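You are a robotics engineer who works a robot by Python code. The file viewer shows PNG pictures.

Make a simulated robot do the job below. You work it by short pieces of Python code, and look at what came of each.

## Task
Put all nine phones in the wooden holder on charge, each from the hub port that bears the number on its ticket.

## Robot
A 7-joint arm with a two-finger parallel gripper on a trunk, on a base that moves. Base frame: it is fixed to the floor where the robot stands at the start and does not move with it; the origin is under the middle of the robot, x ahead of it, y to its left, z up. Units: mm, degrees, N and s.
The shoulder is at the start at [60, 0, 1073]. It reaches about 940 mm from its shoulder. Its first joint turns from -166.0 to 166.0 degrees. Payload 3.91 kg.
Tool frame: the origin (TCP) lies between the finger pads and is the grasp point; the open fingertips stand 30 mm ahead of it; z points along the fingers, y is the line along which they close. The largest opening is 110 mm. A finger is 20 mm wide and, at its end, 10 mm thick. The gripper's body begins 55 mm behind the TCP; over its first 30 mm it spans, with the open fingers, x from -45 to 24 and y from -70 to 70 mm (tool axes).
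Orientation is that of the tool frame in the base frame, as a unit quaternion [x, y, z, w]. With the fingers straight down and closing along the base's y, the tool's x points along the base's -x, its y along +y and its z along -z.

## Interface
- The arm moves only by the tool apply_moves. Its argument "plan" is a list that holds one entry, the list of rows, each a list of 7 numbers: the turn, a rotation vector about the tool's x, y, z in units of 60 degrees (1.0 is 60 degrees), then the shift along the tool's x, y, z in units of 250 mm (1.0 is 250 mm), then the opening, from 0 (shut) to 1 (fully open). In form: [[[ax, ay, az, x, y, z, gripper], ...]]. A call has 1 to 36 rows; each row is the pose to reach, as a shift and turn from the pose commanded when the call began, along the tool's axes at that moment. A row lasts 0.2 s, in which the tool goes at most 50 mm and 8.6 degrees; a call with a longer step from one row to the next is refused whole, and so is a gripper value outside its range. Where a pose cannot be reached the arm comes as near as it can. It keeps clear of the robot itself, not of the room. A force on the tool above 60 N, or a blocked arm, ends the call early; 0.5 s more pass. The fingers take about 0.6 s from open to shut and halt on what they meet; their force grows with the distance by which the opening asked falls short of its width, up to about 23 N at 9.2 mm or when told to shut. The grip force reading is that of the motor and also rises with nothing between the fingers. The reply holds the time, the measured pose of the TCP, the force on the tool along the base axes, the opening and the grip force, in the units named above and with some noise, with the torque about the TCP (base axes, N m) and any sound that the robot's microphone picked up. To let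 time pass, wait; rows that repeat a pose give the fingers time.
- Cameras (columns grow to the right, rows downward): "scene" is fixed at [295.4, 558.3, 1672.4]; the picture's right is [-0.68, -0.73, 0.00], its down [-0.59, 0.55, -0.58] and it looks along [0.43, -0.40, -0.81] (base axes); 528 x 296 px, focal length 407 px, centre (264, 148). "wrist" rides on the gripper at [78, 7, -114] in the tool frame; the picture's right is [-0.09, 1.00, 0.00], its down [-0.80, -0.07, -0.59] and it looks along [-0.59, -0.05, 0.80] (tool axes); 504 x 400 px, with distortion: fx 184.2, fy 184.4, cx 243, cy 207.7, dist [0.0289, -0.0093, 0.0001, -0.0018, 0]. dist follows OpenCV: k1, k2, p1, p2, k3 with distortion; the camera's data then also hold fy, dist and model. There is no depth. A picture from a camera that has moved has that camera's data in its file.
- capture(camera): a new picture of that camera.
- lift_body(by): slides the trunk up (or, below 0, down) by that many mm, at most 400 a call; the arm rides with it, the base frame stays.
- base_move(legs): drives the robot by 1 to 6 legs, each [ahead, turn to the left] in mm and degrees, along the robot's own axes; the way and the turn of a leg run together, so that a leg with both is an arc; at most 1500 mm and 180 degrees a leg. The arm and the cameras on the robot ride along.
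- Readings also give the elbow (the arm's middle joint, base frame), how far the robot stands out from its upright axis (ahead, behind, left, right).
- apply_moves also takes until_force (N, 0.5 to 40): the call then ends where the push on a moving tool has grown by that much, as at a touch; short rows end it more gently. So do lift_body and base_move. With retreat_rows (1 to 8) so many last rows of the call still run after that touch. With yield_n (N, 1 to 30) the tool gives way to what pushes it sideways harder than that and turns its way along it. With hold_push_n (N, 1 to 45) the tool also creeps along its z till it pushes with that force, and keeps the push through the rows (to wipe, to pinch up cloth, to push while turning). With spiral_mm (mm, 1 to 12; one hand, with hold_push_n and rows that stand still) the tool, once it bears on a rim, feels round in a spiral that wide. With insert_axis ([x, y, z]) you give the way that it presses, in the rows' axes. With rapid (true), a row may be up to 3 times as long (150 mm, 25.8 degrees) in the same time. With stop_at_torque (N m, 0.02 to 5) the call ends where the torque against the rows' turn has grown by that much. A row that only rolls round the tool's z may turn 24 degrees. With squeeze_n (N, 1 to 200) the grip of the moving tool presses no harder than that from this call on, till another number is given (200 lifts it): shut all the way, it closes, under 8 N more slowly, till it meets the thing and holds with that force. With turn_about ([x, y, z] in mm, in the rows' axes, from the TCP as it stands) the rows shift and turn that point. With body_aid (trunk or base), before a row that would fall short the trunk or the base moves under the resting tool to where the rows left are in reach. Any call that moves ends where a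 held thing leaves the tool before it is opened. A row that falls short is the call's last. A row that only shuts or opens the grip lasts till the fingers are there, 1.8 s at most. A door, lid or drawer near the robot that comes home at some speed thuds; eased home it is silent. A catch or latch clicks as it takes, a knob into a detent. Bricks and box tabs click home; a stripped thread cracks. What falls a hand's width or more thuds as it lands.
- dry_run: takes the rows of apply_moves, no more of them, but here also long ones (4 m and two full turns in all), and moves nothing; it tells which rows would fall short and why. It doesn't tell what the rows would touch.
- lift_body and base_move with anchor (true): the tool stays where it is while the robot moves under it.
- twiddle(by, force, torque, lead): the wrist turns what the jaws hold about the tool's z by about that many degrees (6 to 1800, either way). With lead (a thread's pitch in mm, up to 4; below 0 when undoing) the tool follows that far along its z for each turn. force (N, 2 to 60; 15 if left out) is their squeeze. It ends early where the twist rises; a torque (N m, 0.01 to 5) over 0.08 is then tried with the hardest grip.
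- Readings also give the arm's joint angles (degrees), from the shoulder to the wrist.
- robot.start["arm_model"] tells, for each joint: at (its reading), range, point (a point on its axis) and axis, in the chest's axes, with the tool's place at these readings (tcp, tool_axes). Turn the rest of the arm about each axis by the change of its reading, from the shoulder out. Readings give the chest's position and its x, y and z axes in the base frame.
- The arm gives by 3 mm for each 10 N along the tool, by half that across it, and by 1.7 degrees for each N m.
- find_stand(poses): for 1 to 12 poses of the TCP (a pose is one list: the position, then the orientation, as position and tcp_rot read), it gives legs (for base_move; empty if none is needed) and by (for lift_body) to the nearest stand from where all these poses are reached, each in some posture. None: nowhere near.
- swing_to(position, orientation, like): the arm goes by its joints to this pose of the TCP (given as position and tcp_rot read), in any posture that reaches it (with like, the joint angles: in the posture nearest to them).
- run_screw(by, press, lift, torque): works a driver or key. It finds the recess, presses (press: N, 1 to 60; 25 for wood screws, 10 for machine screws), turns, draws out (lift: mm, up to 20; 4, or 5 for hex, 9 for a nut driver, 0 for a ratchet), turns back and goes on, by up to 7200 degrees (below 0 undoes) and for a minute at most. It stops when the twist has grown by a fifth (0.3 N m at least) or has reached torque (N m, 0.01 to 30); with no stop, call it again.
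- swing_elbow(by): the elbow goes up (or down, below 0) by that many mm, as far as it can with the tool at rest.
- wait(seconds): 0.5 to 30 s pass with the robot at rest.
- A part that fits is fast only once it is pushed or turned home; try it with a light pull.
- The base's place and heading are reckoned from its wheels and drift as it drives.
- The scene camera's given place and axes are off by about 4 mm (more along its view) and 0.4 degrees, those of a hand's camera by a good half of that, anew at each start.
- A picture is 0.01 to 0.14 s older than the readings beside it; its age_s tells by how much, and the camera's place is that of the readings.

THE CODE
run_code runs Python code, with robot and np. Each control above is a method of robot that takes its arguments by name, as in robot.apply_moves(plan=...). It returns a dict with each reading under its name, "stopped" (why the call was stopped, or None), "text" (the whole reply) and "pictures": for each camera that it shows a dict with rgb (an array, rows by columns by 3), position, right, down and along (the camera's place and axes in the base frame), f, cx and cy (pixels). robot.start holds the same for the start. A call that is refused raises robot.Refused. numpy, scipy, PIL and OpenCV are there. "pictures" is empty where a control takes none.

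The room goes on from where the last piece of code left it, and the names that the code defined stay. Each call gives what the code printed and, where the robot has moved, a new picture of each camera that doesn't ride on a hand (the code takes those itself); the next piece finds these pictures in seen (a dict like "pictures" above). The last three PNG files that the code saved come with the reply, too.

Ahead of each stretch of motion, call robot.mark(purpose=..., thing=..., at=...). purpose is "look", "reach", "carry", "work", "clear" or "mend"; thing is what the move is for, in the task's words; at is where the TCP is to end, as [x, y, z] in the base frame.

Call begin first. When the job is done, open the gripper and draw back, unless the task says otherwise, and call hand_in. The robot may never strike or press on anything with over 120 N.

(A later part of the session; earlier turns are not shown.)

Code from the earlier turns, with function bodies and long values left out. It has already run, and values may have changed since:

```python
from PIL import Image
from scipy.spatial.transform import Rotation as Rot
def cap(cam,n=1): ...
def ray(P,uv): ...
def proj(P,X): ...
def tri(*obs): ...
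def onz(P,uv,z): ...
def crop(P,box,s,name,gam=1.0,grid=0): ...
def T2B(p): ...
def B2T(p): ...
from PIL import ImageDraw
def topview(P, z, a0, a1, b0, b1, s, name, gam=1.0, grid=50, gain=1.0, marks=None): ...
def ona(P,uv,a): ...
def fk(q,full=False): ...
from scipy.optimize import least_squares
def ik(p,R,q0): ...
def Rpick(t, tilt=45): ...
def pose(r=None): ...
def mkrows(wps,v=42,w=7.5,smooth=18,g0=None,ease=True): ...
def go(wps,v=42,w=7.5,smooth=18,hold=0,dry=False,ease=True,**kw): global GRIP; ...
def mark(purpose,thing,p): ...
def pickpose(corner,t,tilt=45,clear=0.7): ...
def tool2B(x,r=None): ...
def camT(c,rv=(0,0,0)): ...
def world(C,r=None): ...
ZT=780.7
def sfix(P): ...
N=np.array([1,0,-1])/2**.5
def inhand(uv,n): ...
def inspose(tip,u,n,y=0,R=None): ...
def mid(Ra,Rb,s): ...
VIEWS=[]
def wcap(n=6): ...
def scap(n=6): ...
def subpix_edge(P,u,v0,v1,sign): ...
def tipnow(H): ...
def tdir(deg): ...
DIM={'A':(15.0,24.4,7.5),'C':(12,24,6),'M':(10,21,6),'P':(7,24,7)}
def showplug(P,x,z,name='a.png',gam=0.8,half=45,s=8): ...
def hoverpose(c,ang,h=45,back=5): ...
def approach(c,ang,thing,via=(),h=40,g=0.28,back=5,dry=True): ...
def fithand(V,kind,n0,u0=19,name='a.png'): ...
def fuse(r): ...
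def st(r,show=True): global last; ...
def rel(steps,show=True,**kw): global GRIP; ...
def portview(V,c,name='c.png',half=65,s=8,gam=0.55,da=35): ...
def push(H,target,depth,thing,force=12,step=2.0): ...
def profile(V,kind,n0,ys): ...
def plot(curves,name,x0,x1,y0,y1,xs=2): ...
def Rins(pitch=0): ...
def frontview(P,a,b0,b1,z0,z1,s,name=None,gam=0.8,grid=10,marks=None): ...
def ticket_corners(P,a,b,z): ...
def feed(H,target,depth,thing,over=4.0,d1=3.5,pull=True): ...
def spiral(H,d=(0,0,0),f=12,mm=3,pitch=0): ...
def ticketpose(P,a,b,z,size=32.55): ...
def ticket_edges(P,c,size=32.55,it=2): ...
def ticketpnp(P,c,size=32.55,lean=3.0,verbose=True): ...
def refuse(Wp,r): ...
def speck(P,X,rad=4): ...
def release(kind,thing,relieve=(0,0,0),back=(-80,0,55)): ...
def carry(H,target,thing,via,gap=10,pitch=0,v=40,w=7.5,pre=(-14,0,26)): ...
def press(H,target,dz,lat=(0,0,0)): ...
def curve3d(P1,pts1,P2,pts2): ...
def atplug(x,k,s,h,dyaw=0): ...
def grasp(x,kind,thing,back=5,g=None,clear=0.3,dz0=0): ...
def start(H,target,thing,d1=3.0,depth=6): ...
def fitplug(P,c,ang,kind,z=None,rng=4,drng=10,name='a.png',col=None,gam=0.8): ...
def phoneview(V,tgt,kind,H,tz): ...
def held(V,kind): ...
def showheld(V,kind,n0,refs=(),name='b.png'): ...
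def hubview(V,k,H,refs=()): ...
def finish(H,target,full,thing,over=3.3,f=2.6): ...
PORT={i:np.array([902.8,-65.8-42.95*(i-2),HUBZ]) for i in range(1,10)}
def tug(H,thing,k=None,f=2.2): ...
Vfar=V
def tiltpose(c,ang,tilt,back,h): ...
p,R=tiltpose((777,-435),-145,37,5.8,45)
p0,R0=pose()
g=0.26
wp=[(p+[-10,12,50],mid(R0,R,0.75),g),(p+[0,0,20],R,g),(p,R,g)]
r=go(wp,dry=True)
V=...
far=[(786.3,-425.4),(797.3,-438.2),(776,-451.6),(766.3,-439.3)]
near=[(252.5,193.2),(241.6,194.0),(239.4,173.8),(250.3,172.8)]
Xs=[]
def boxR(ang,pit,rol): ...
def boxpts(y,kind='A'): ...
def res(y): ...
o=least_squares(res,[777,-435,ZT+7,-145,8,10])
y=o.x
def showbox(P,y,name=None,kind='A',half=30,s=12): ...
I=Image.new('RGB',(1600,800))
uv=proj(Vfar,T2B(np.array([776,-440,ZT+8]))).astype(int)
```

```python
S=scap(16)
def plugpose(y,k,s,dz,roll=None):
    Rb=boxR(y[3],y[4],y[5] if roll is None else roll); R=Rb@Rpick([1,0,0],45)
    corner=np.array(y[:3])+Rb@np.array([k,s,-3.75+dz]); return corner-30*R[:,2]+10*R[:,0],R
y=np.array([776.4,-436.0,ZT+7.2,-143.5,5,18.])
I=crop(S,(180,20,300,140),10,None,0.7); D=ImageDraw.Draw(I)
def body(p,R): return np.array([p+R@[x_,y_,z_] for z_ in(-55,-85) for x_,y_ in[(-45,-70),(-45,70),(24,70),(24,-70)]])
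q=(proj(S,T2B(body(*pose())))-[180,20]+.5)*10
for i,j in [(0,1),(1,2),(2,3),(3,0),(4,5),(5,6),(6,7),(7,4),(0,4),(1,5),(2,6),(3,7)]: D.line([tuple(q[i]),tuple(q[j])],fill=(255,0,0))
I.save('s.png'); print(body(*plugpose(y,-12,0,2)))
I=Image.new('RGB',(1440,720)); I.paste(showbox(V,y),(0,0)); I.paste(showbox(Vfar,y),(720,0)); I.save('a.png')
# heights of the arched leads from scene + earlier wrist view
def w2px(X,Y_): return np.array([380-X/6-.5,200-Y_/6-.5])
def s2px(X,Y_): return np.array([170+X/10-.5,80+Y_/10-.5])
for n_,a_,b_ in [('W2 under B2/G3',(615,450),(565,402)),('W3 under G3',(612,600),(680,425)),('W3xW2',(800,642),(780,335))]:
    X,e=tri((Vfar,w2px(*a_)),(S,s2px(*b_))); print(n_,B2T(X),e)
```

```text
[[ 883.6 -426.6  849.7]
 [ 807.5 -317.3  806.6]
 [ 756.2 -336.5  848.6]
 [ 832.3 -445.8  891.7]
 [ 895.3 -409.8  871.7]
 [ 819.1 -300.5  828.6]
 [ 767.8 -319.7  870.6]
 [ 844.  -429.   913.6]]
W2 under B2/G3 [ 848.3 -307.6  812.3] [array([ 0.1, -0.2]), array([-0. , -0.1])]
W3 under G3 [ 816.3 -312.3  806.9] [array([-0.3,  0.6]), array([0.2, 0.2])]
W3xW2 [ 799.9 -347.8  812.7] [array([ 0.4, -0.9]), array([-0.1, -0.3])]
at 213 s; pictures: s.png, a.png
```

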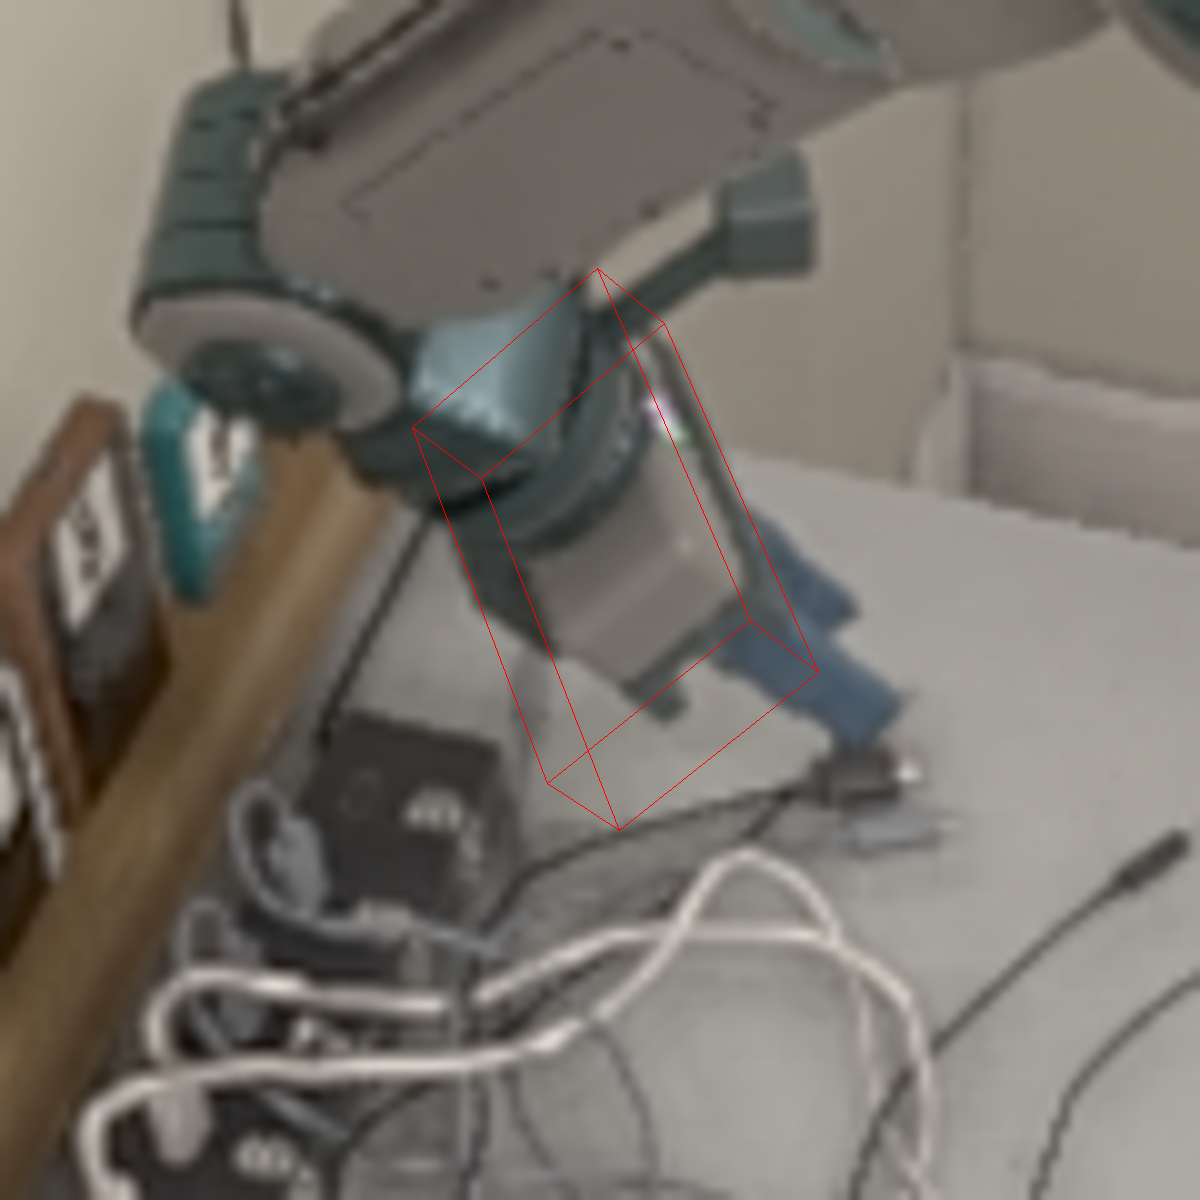

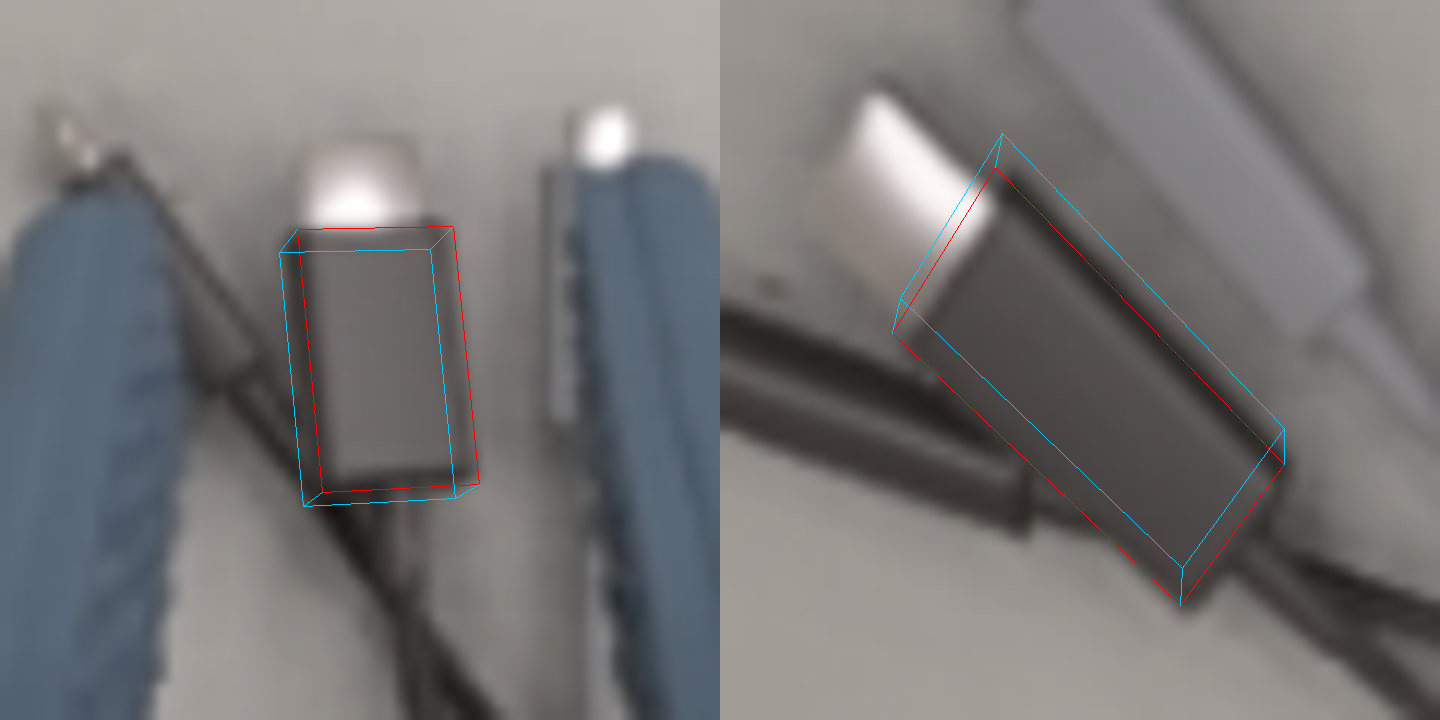

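```python
y=np.array([775.8,-436.4,ZT+7.2,-143.5,5,18.])
wp=[(*plugpose(y,-12.5,4.5,15,17),28/110),(*plugpose(y,-12.5,4.5,4.0,17),28/110),(*plugpose(y,-12.5,4.0,2.6,17),28/110),(*plugpose(y,-11,-1,3.2,17),28/110),(*plugpose(y,-6.3,0,2.5,17),22/110)]
r=go(wp,v=11,smooth=4,dry=True)
mark('reach','USB plug of the black cable for port 9',wp[-1][0])
go(wp,v=11,smooth=4)
print(wp[-1][0])
V2=wcap(10); topview(V2,ZT+9,720,840,-500,-380,8,'tv.png',grid=10,gam=0.7); showbox(V2,y,'a.png',half=45,s=11)
```

```text
7 every row is in reach
t 215.2 P [ 788.8 -417.4  817.8] F [ 7.5  2.9 13.5] mF None w 20.8 q [  7  60  -6  86 -39  61 -14]
[ 785.7 -419.3  815.4]
at 215 s; pictures: scene, tv.png, a.png
```

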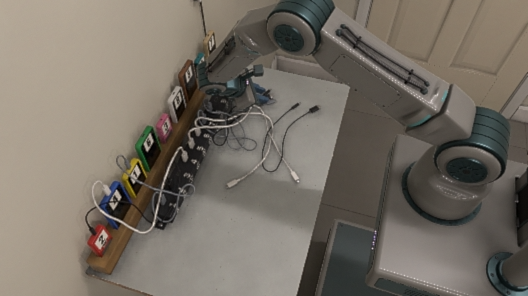

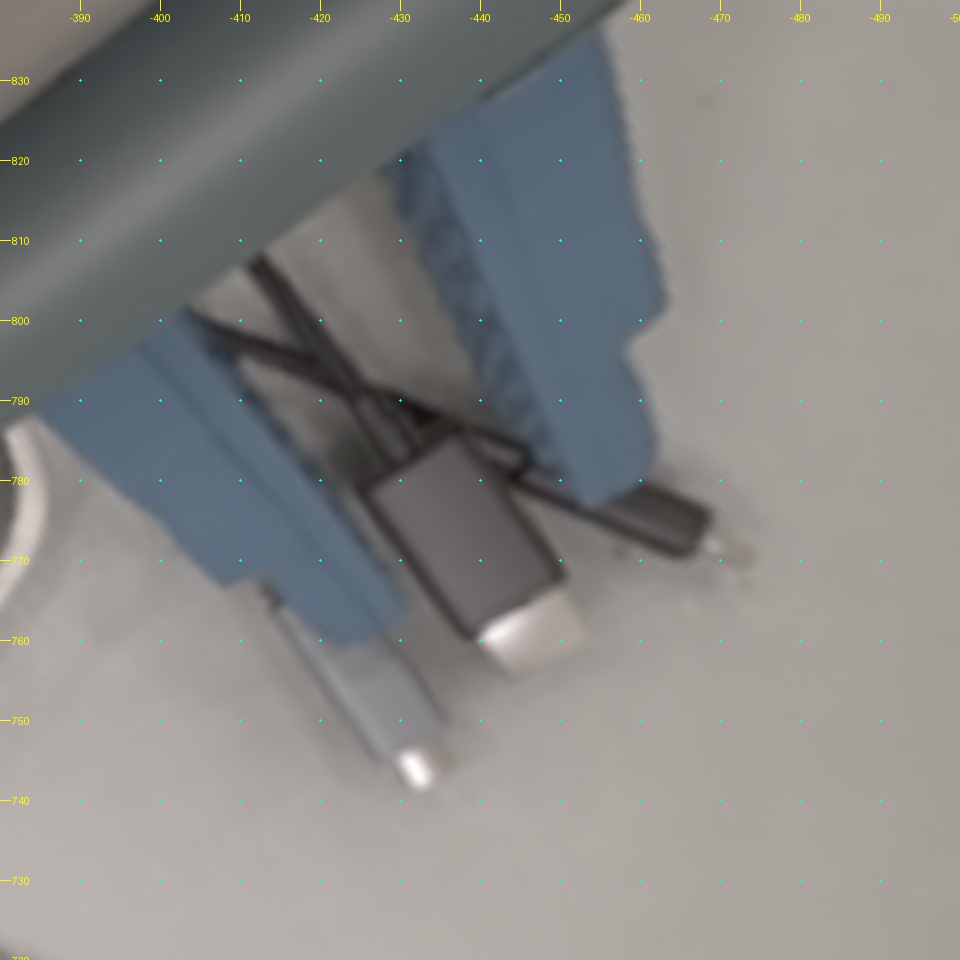

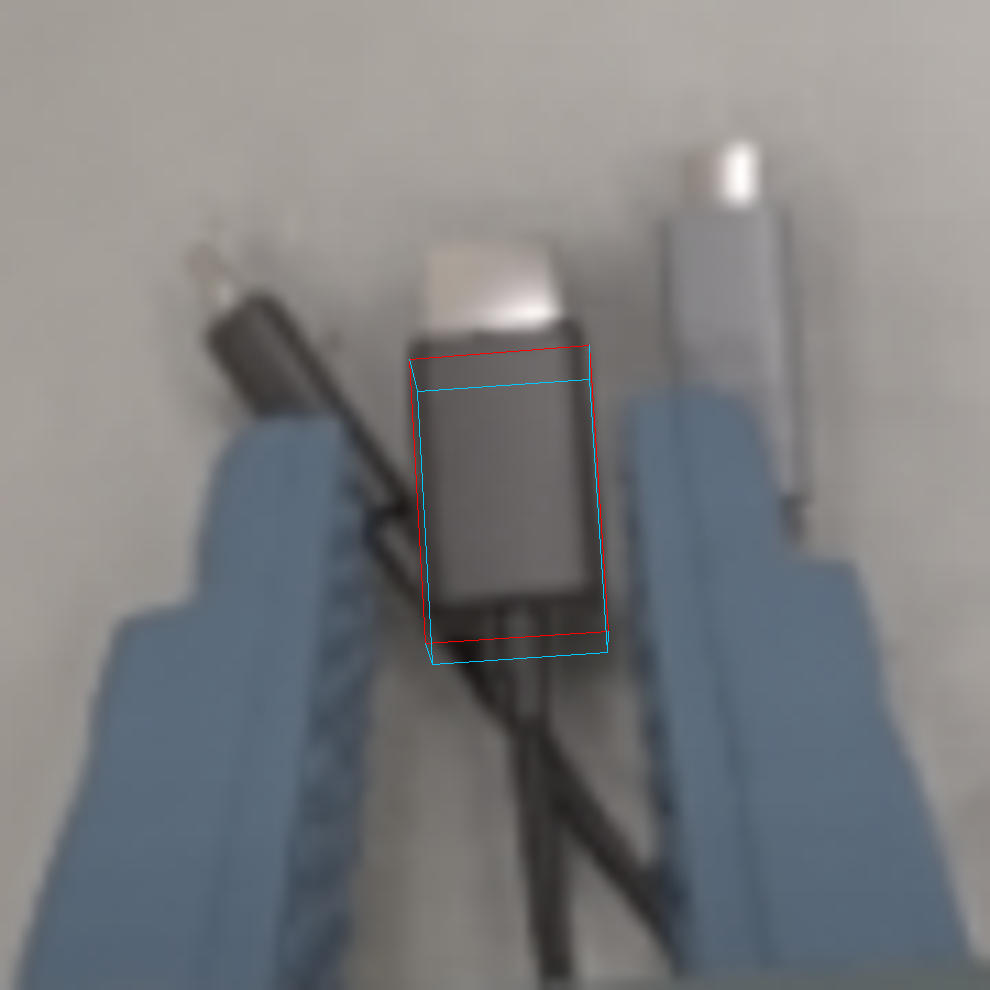

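```python
mark('mend','USB plug of the black cable for port 9',pose()[0]+[-3,-2,2])
r=rel([((2.2,1.3,1.8),22/110),((2.2,1.3,2.8),29/110),((2.2,1.3,3.8),36/110),((2.2,1.3,3.8),36/110)])
Va=wcap(6)
topview(Va,ZT+6,730,810,-480,-390,9,'tv.png',grid=10,gam=0.7)
```

```text
t 216.3 P [ 788.9 -418.6  819.7] F [ 3.3 -1.   6.9] mF None w 34.5 q [  7  60  -6  86 -39  61 -14]
at 216 s; pictures: scene, tv.png
```

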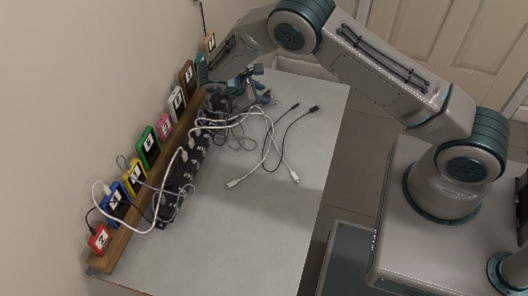

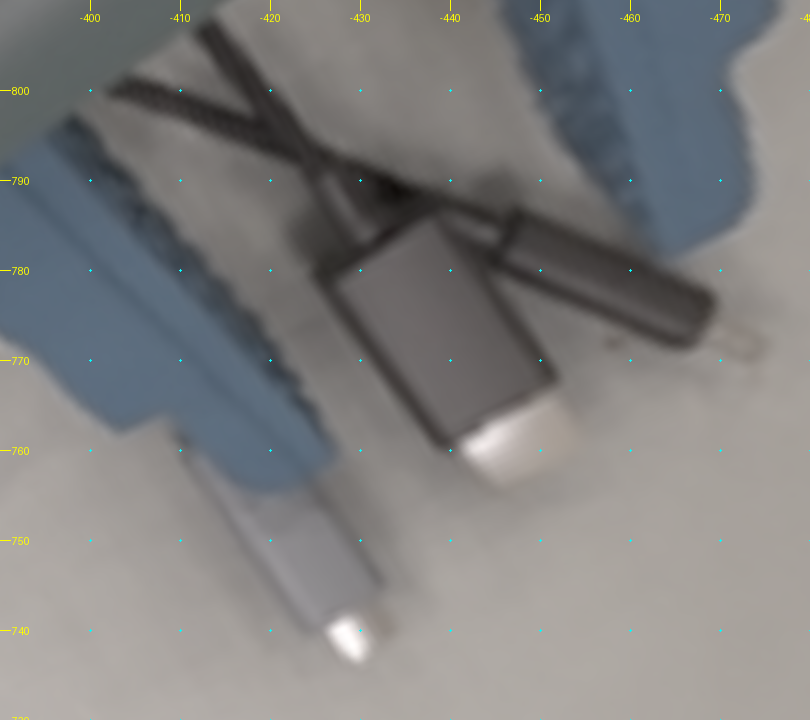

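```python
pt,Rt=plugpose(y,-5.0,0.3,3.0,17); p0,R0=pose(); print(pt,p0)
e=np.array([1.0,-0.3,1.6])   # the arm's present give: measured minus commanded
mark('reach','USB plug of the black cable for port 9',pt)
d=pt-p0+e
r=rel([(e+[0,0,1.5],35/110),(e+[-1,-.5,1.0],24/110),(d*[.9,.9,.6],20/110),(d,20/110),(d,20/110)])
V2=wcap(10); topview(V2,ZT+9,730,810,-480,-390,9,'tv.png',grid=10,gam=0.7); showbox(V2,y,'a.png',half=45,s=11)
p,R=pose(); Rb=boxR(y[3],y[4],17); print('corner in plug frame',Rb.T@(p+30*R[:,2]-10*R[:,0]-y[:3])+[0,0,3.75], np.degrees(Rot.from_matrix(Rt.T@R).as_rotvec()))
```

```text
[ 784.7 -420.2  815.9] [ 788.9 -418.6  819.7]
t 217.4 P [ 784.4 -419.4  817.6] F [2.7 0.7 2.6] mF None w 19.7 q [  7  60  -7  86 -39  60 -14]
corner in plug frame [-5.1  0.1  4.9] [ 0.2  0.4 -0. ]
at 217 s; pictures: scene, tv.png, a.png
```

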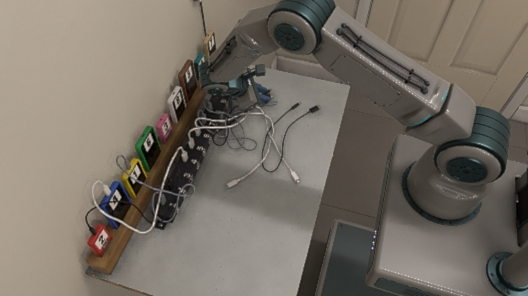

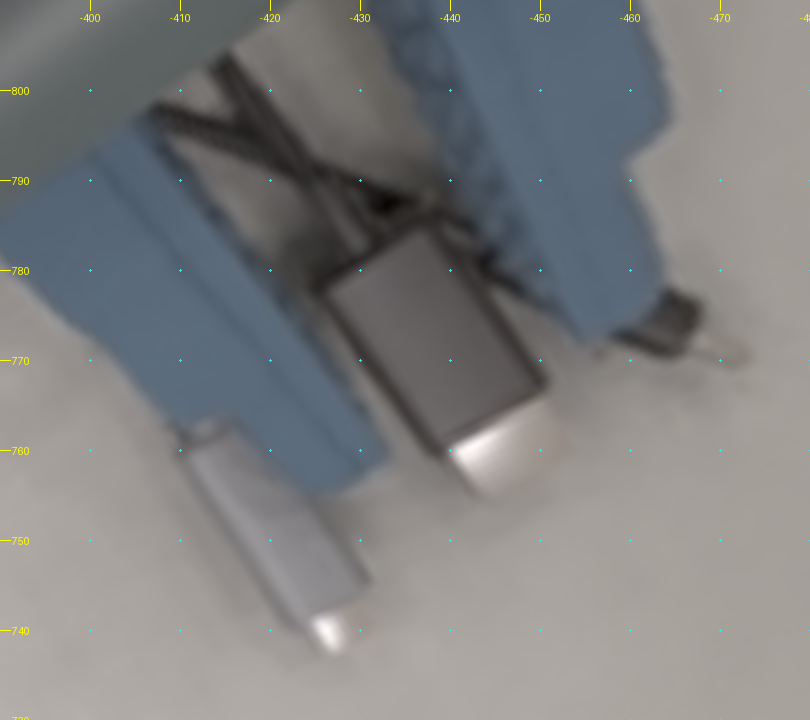

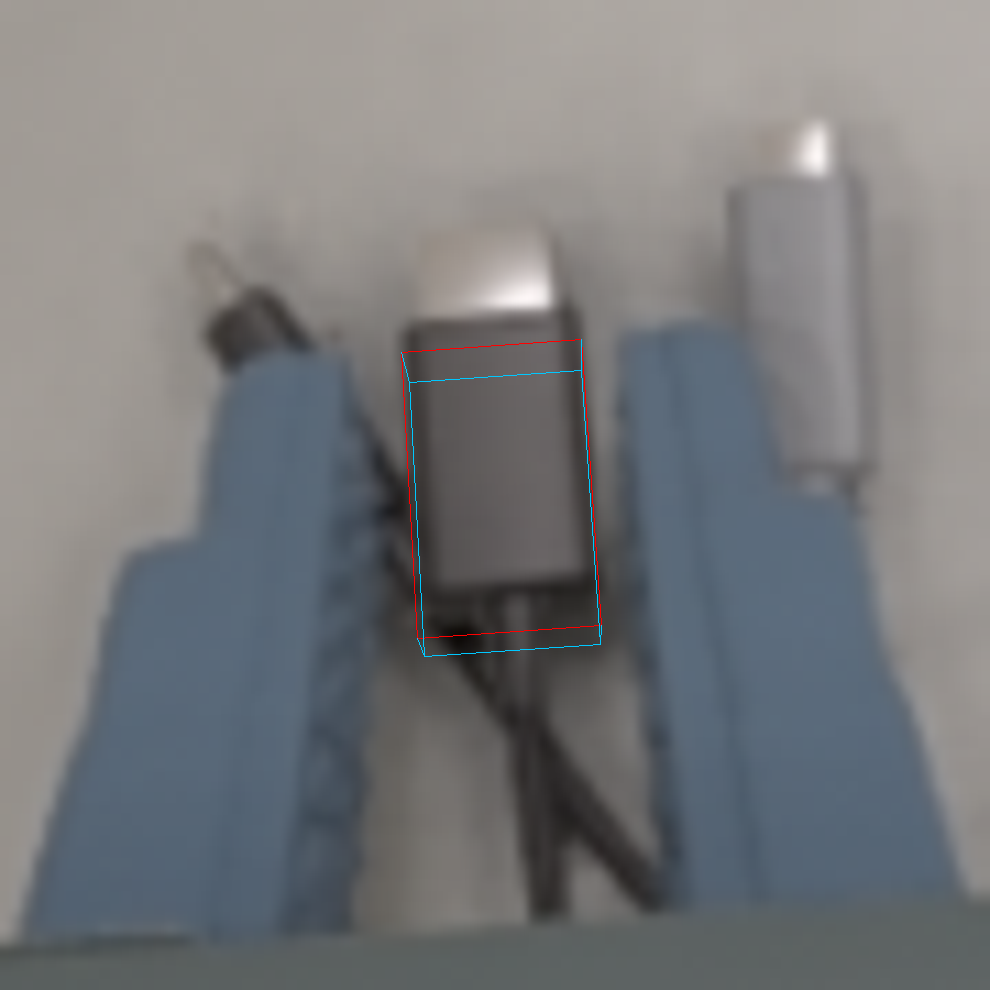

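```python
r=robot.wait(seconds=0.5); st(r); print(B2T(r['wrist_torque']))
F=B2T(r['mean force']); T=B2T(r['wrist_torque'])*1000; p,R=pose()
print('F tool',R.T@F,'T tool',R.T@T)
r0=np.cross(F,T)/(F@F); print('line of action (tool)',R.T@r0, R.T@F/np.linalg.norm(F))
S=scap(16); crop(S,(180,40,300,150),10,'s.png',0.7)
crop(V2,(0,0,504,400),2.5,'w.png',0.7)
```

```text
t 217.9 P [ 784.6 -419.5  817.8] F [2.1 0.8 3. ] mF [1.4 0.3 3. ] w 19.7 q [  7  59  -7  86 -39  60 -14]
[-0.  0. -0.]
F tool [ 0.7 -1.4 -2.9] T tool [-7.1 15.7  1.4]
line of action (tool) [4.  1.8 0.1] [ 0.2 -0.4 -0.9]
at 218 s; pictures: scene, s.png, w.png
```

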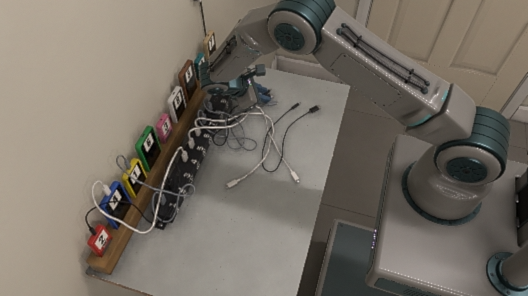

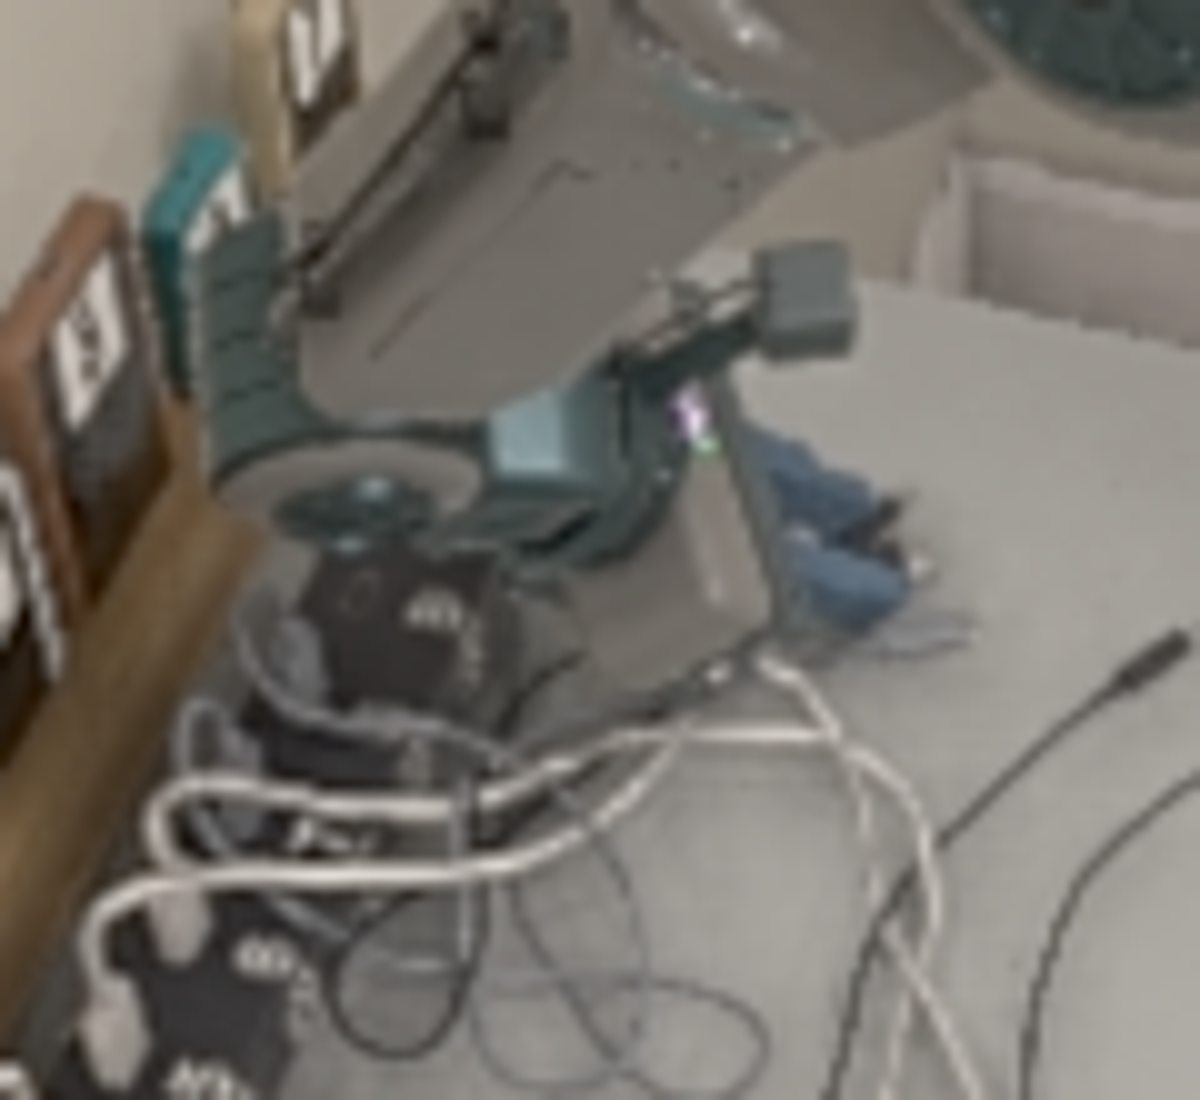

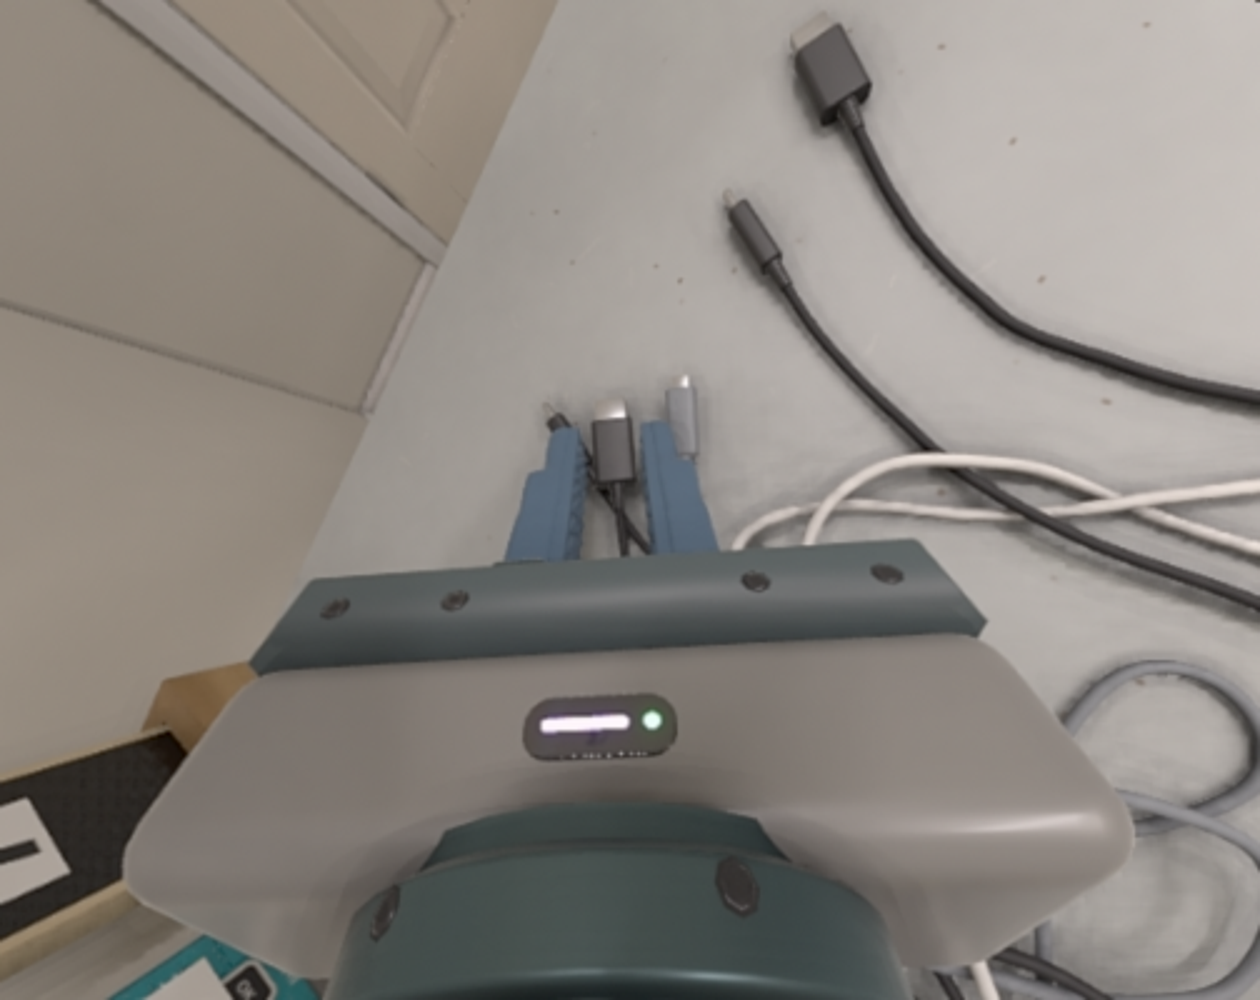

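```python
Rb=boxR(y[3],y[4],17); y[:3]=y[:3]+Rb@[2.7,0,0]*[1,1,0]
d=Rb@np.array([2.0,0.7,-3.3])+[0.3,0,0.6]
g2=16.4/110
r=rel([(Rb@[0,0.7,0.8],g2),(d*.6,g2),(d,g2),(d,g2),(d,g2)])
p,R=pose(); print('corner in plug frame',Rb.T@(p+30*R[:,2]-10*R[:,0]-y[:3])+[0,0,3.75])
V2=wcap(8); showbox(V2,y,'a.png',half=45,s=11)
```

```text
t 219.0 P [ 784.1 -422.9  813.3] F [ 0.3 -0.3  0.7] mF [ 0.4 -0.   0.7] w 16.8 q [  8  60  -7  86 -39  60 -14]
corner in plug frame [-5.2  1.3  0. ]
at 219 s; pictures: scene, a.png
```

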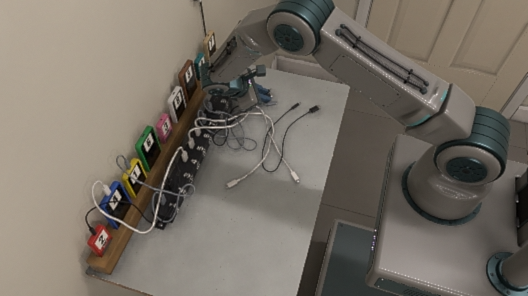

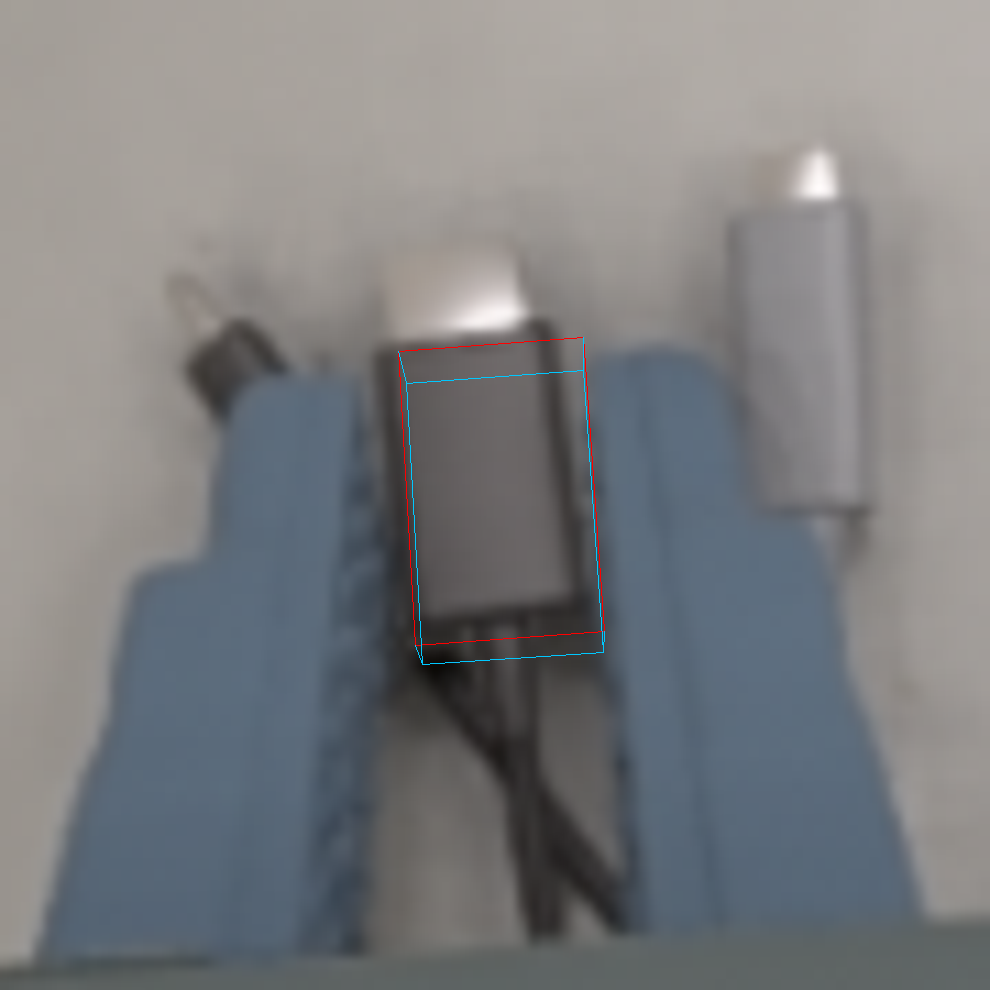

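```python
r=rel([((0,0,0.2),0)]*2)
V=wcap(8); p,R=pose(); n0=(np.array(y[:3])-p)@(R@N); print('n',n0)
showheld(V,'A',-24.5,[VIEWS[70]])
I=Image.new('RGB',(480*3,720),'white')
for j,Q in enumerate([VIEWS[56],VIEWS[70],V]): I.paste(fithand(Q,'A',-24.5,name=None),(480*j,0))
I.save('a.png')
```

```text
t 219.8 P [ 784.2 -422.8  813.2] F [-0.2 -0.4  0.4] mF None w 14.9 q [  8  60  -7  86 -39  60 -14]
n -24.488966436088948
at 220 s; pictures: scene, b.png, a.png
```

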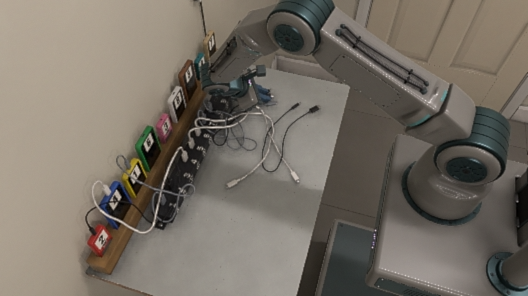

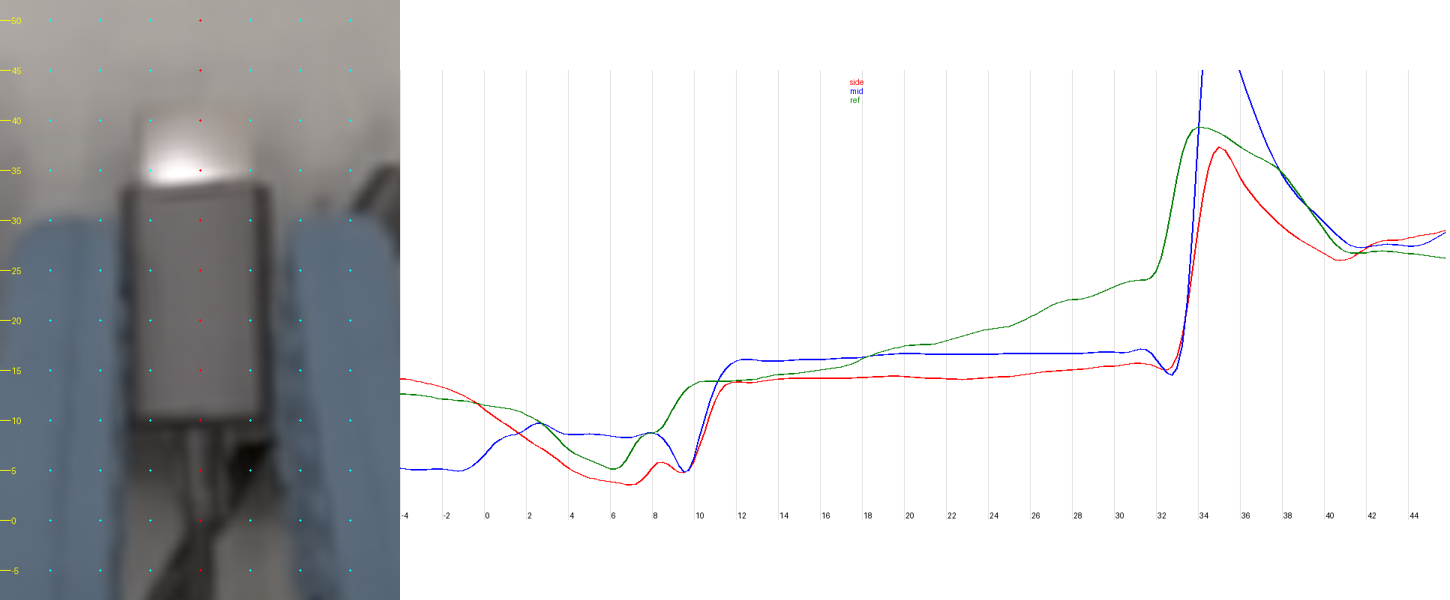

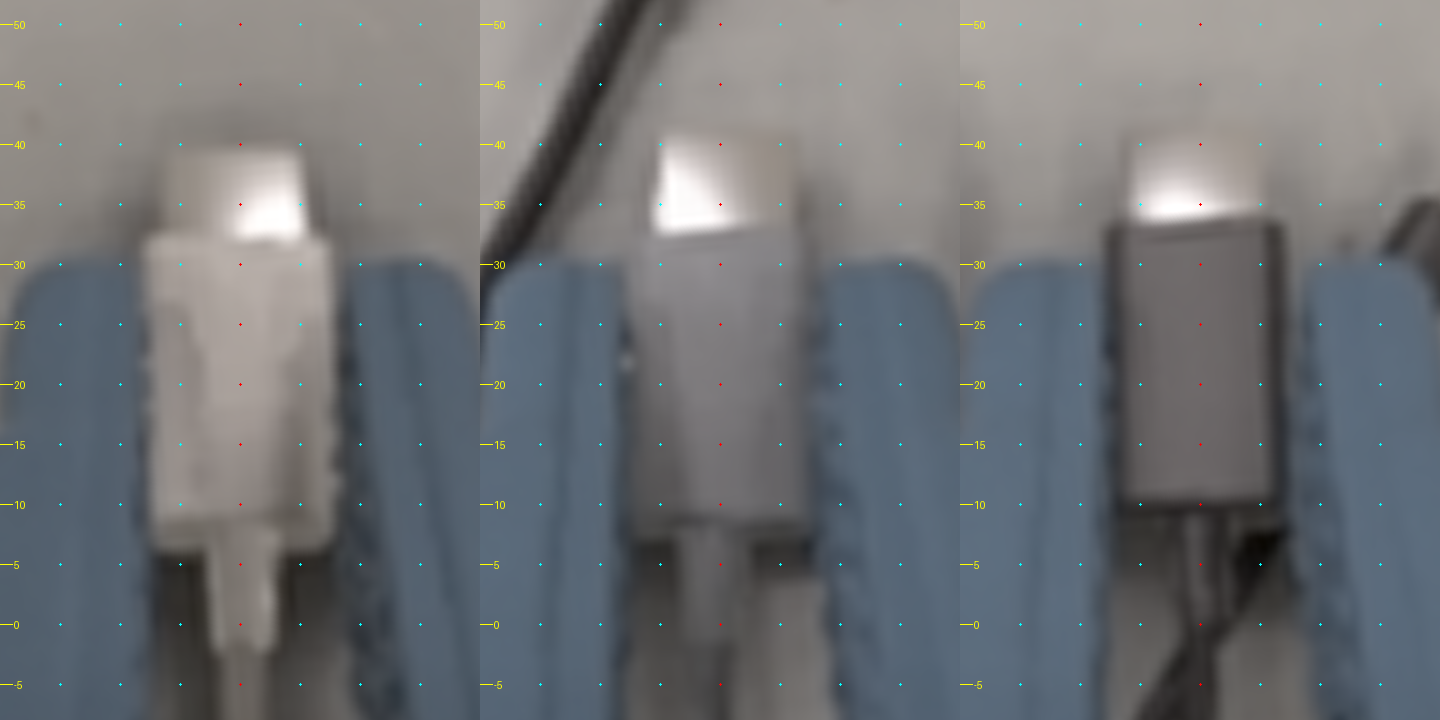

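```python
n0=-24.3; pitch=5; H=(41.0,0,n0-8.8*np.sin(np.radians(pitch))); p0=pose()[0]; Vh=V
V=carry(H,PORT[9],'USB plug of the black cable to port 9',[(p0+[0,-4,45],0.04),((815,-420,892),0.6),((862,-388,884),1.0)],pitch=pitch,pre=(-4,-8,12))
hubview(V,9,H,[Vh]); crop(V,(0,0,504,400),2.5,'w.png',0.7)
```

```text
15 every row is in reach
t 221.8 P [ 805.9 -422.1  881.6] F [ 0.5 -0.4  0.6] mF None w 0.1 q [ 20  42   0  99 -28  35 -14]
    ['stopped in row 8: the held thing left the tool; the commanded pose is now the measured one']
tip [ 795.6 -438.5  837.6]
at 222 s; pictures: scene, b.png, w.png
```

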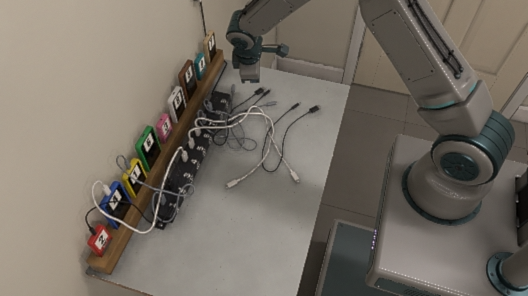

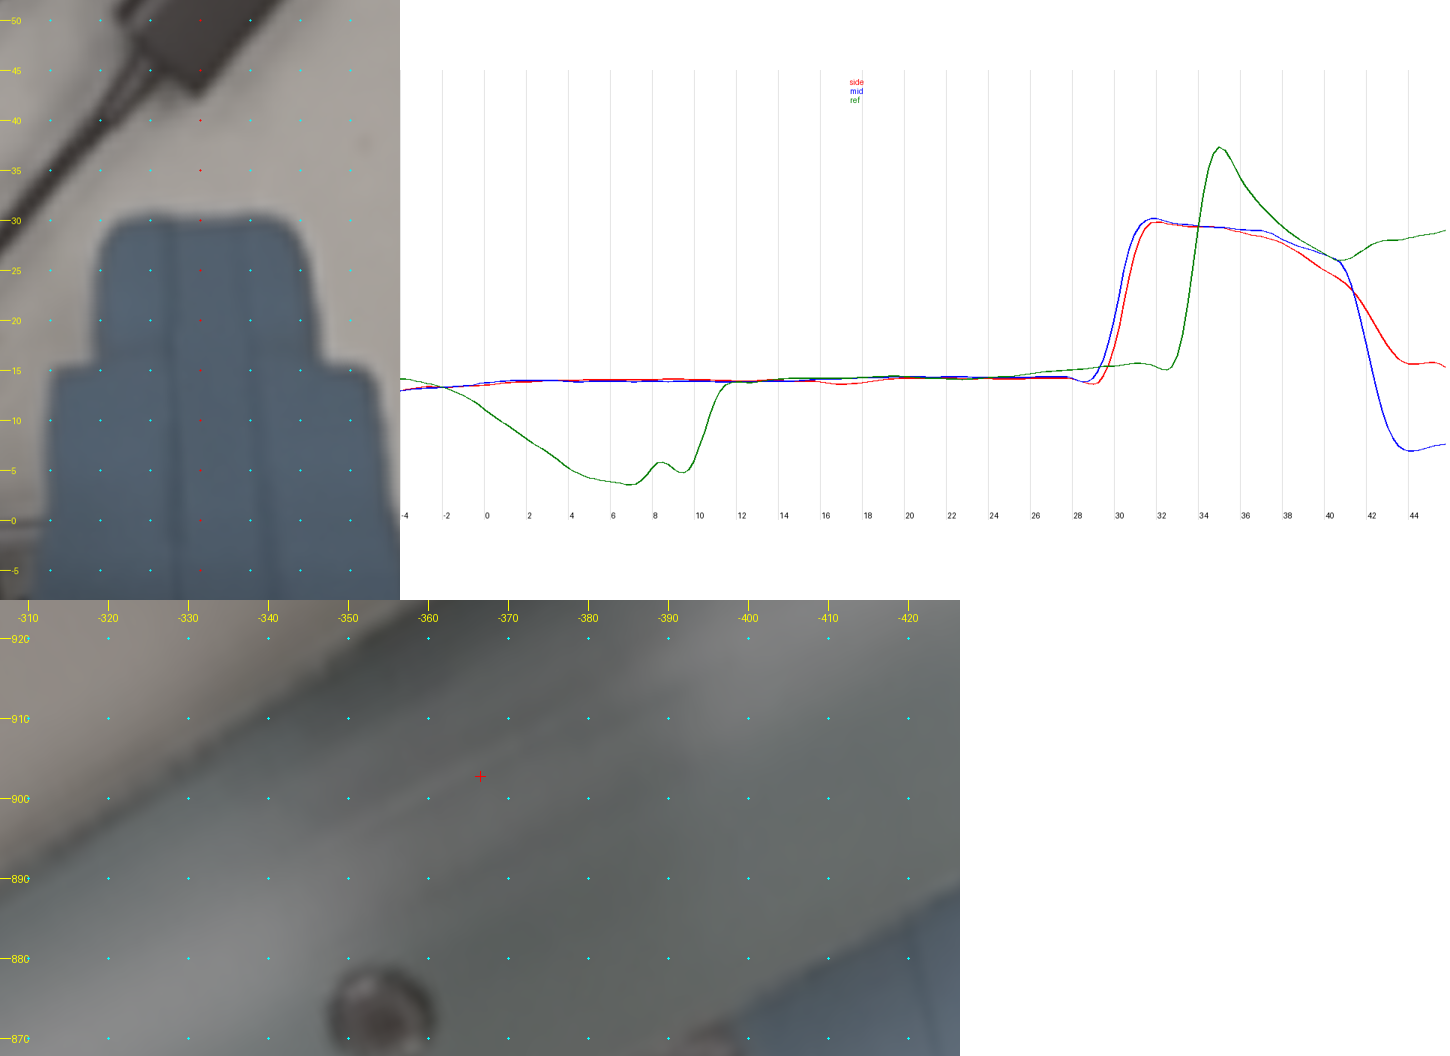

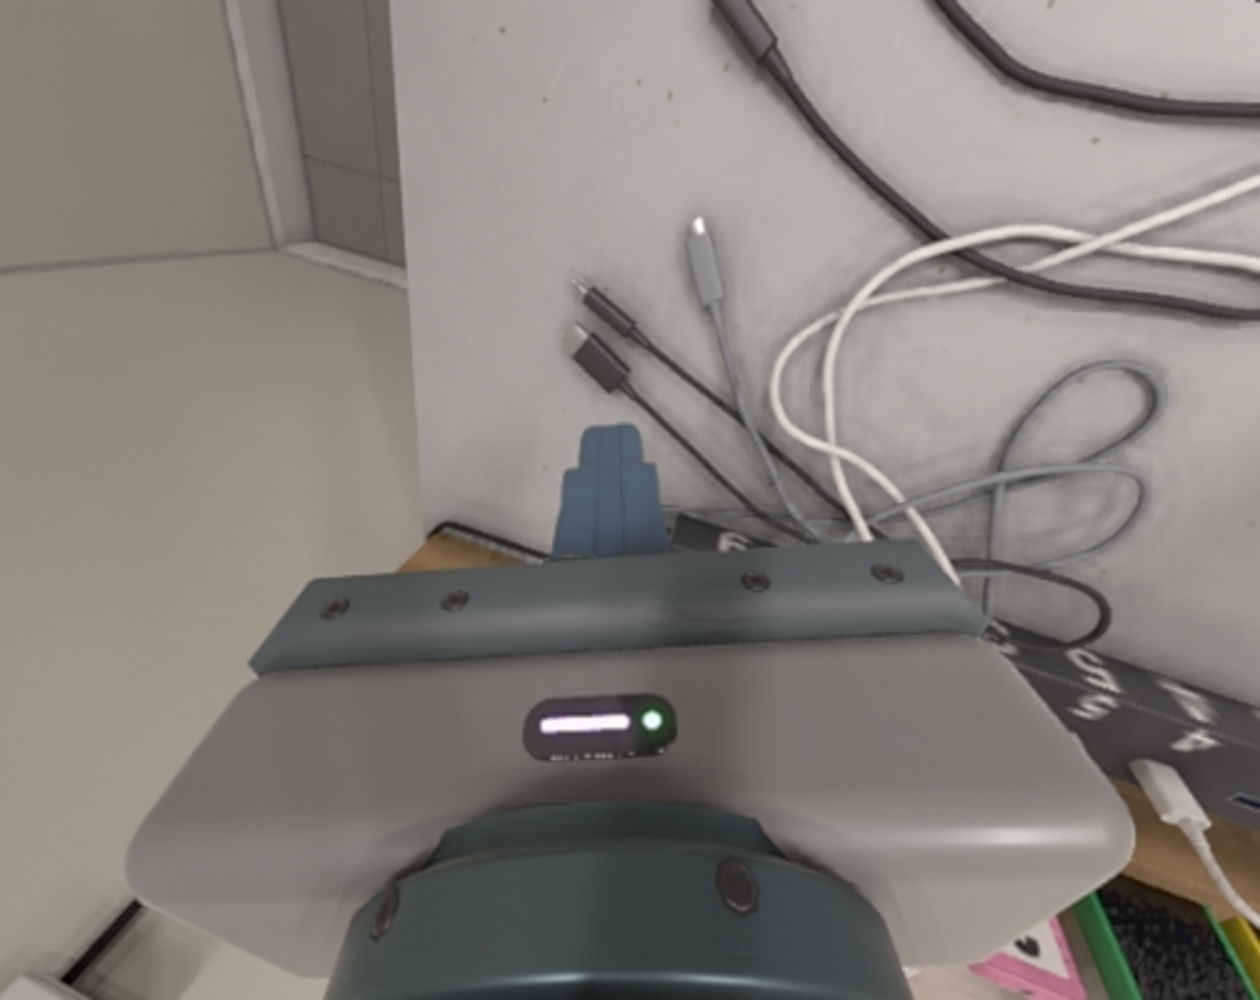

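```python
V=wcap(10)
topview(V,ZT+5,735,855,-510,-390,8,'tv.png',grid=10,gam=0.7)
x=fitplug(V,(797,-461),-115,'A',col='black',rng=6,drng=15,name='a.png')
```

```text
fit a,b,ang,w,l [ 800.9 -456.7 -119.1   16.3   24.6] score 4.57
at 222 s; pictures: tv.png, a.png
```

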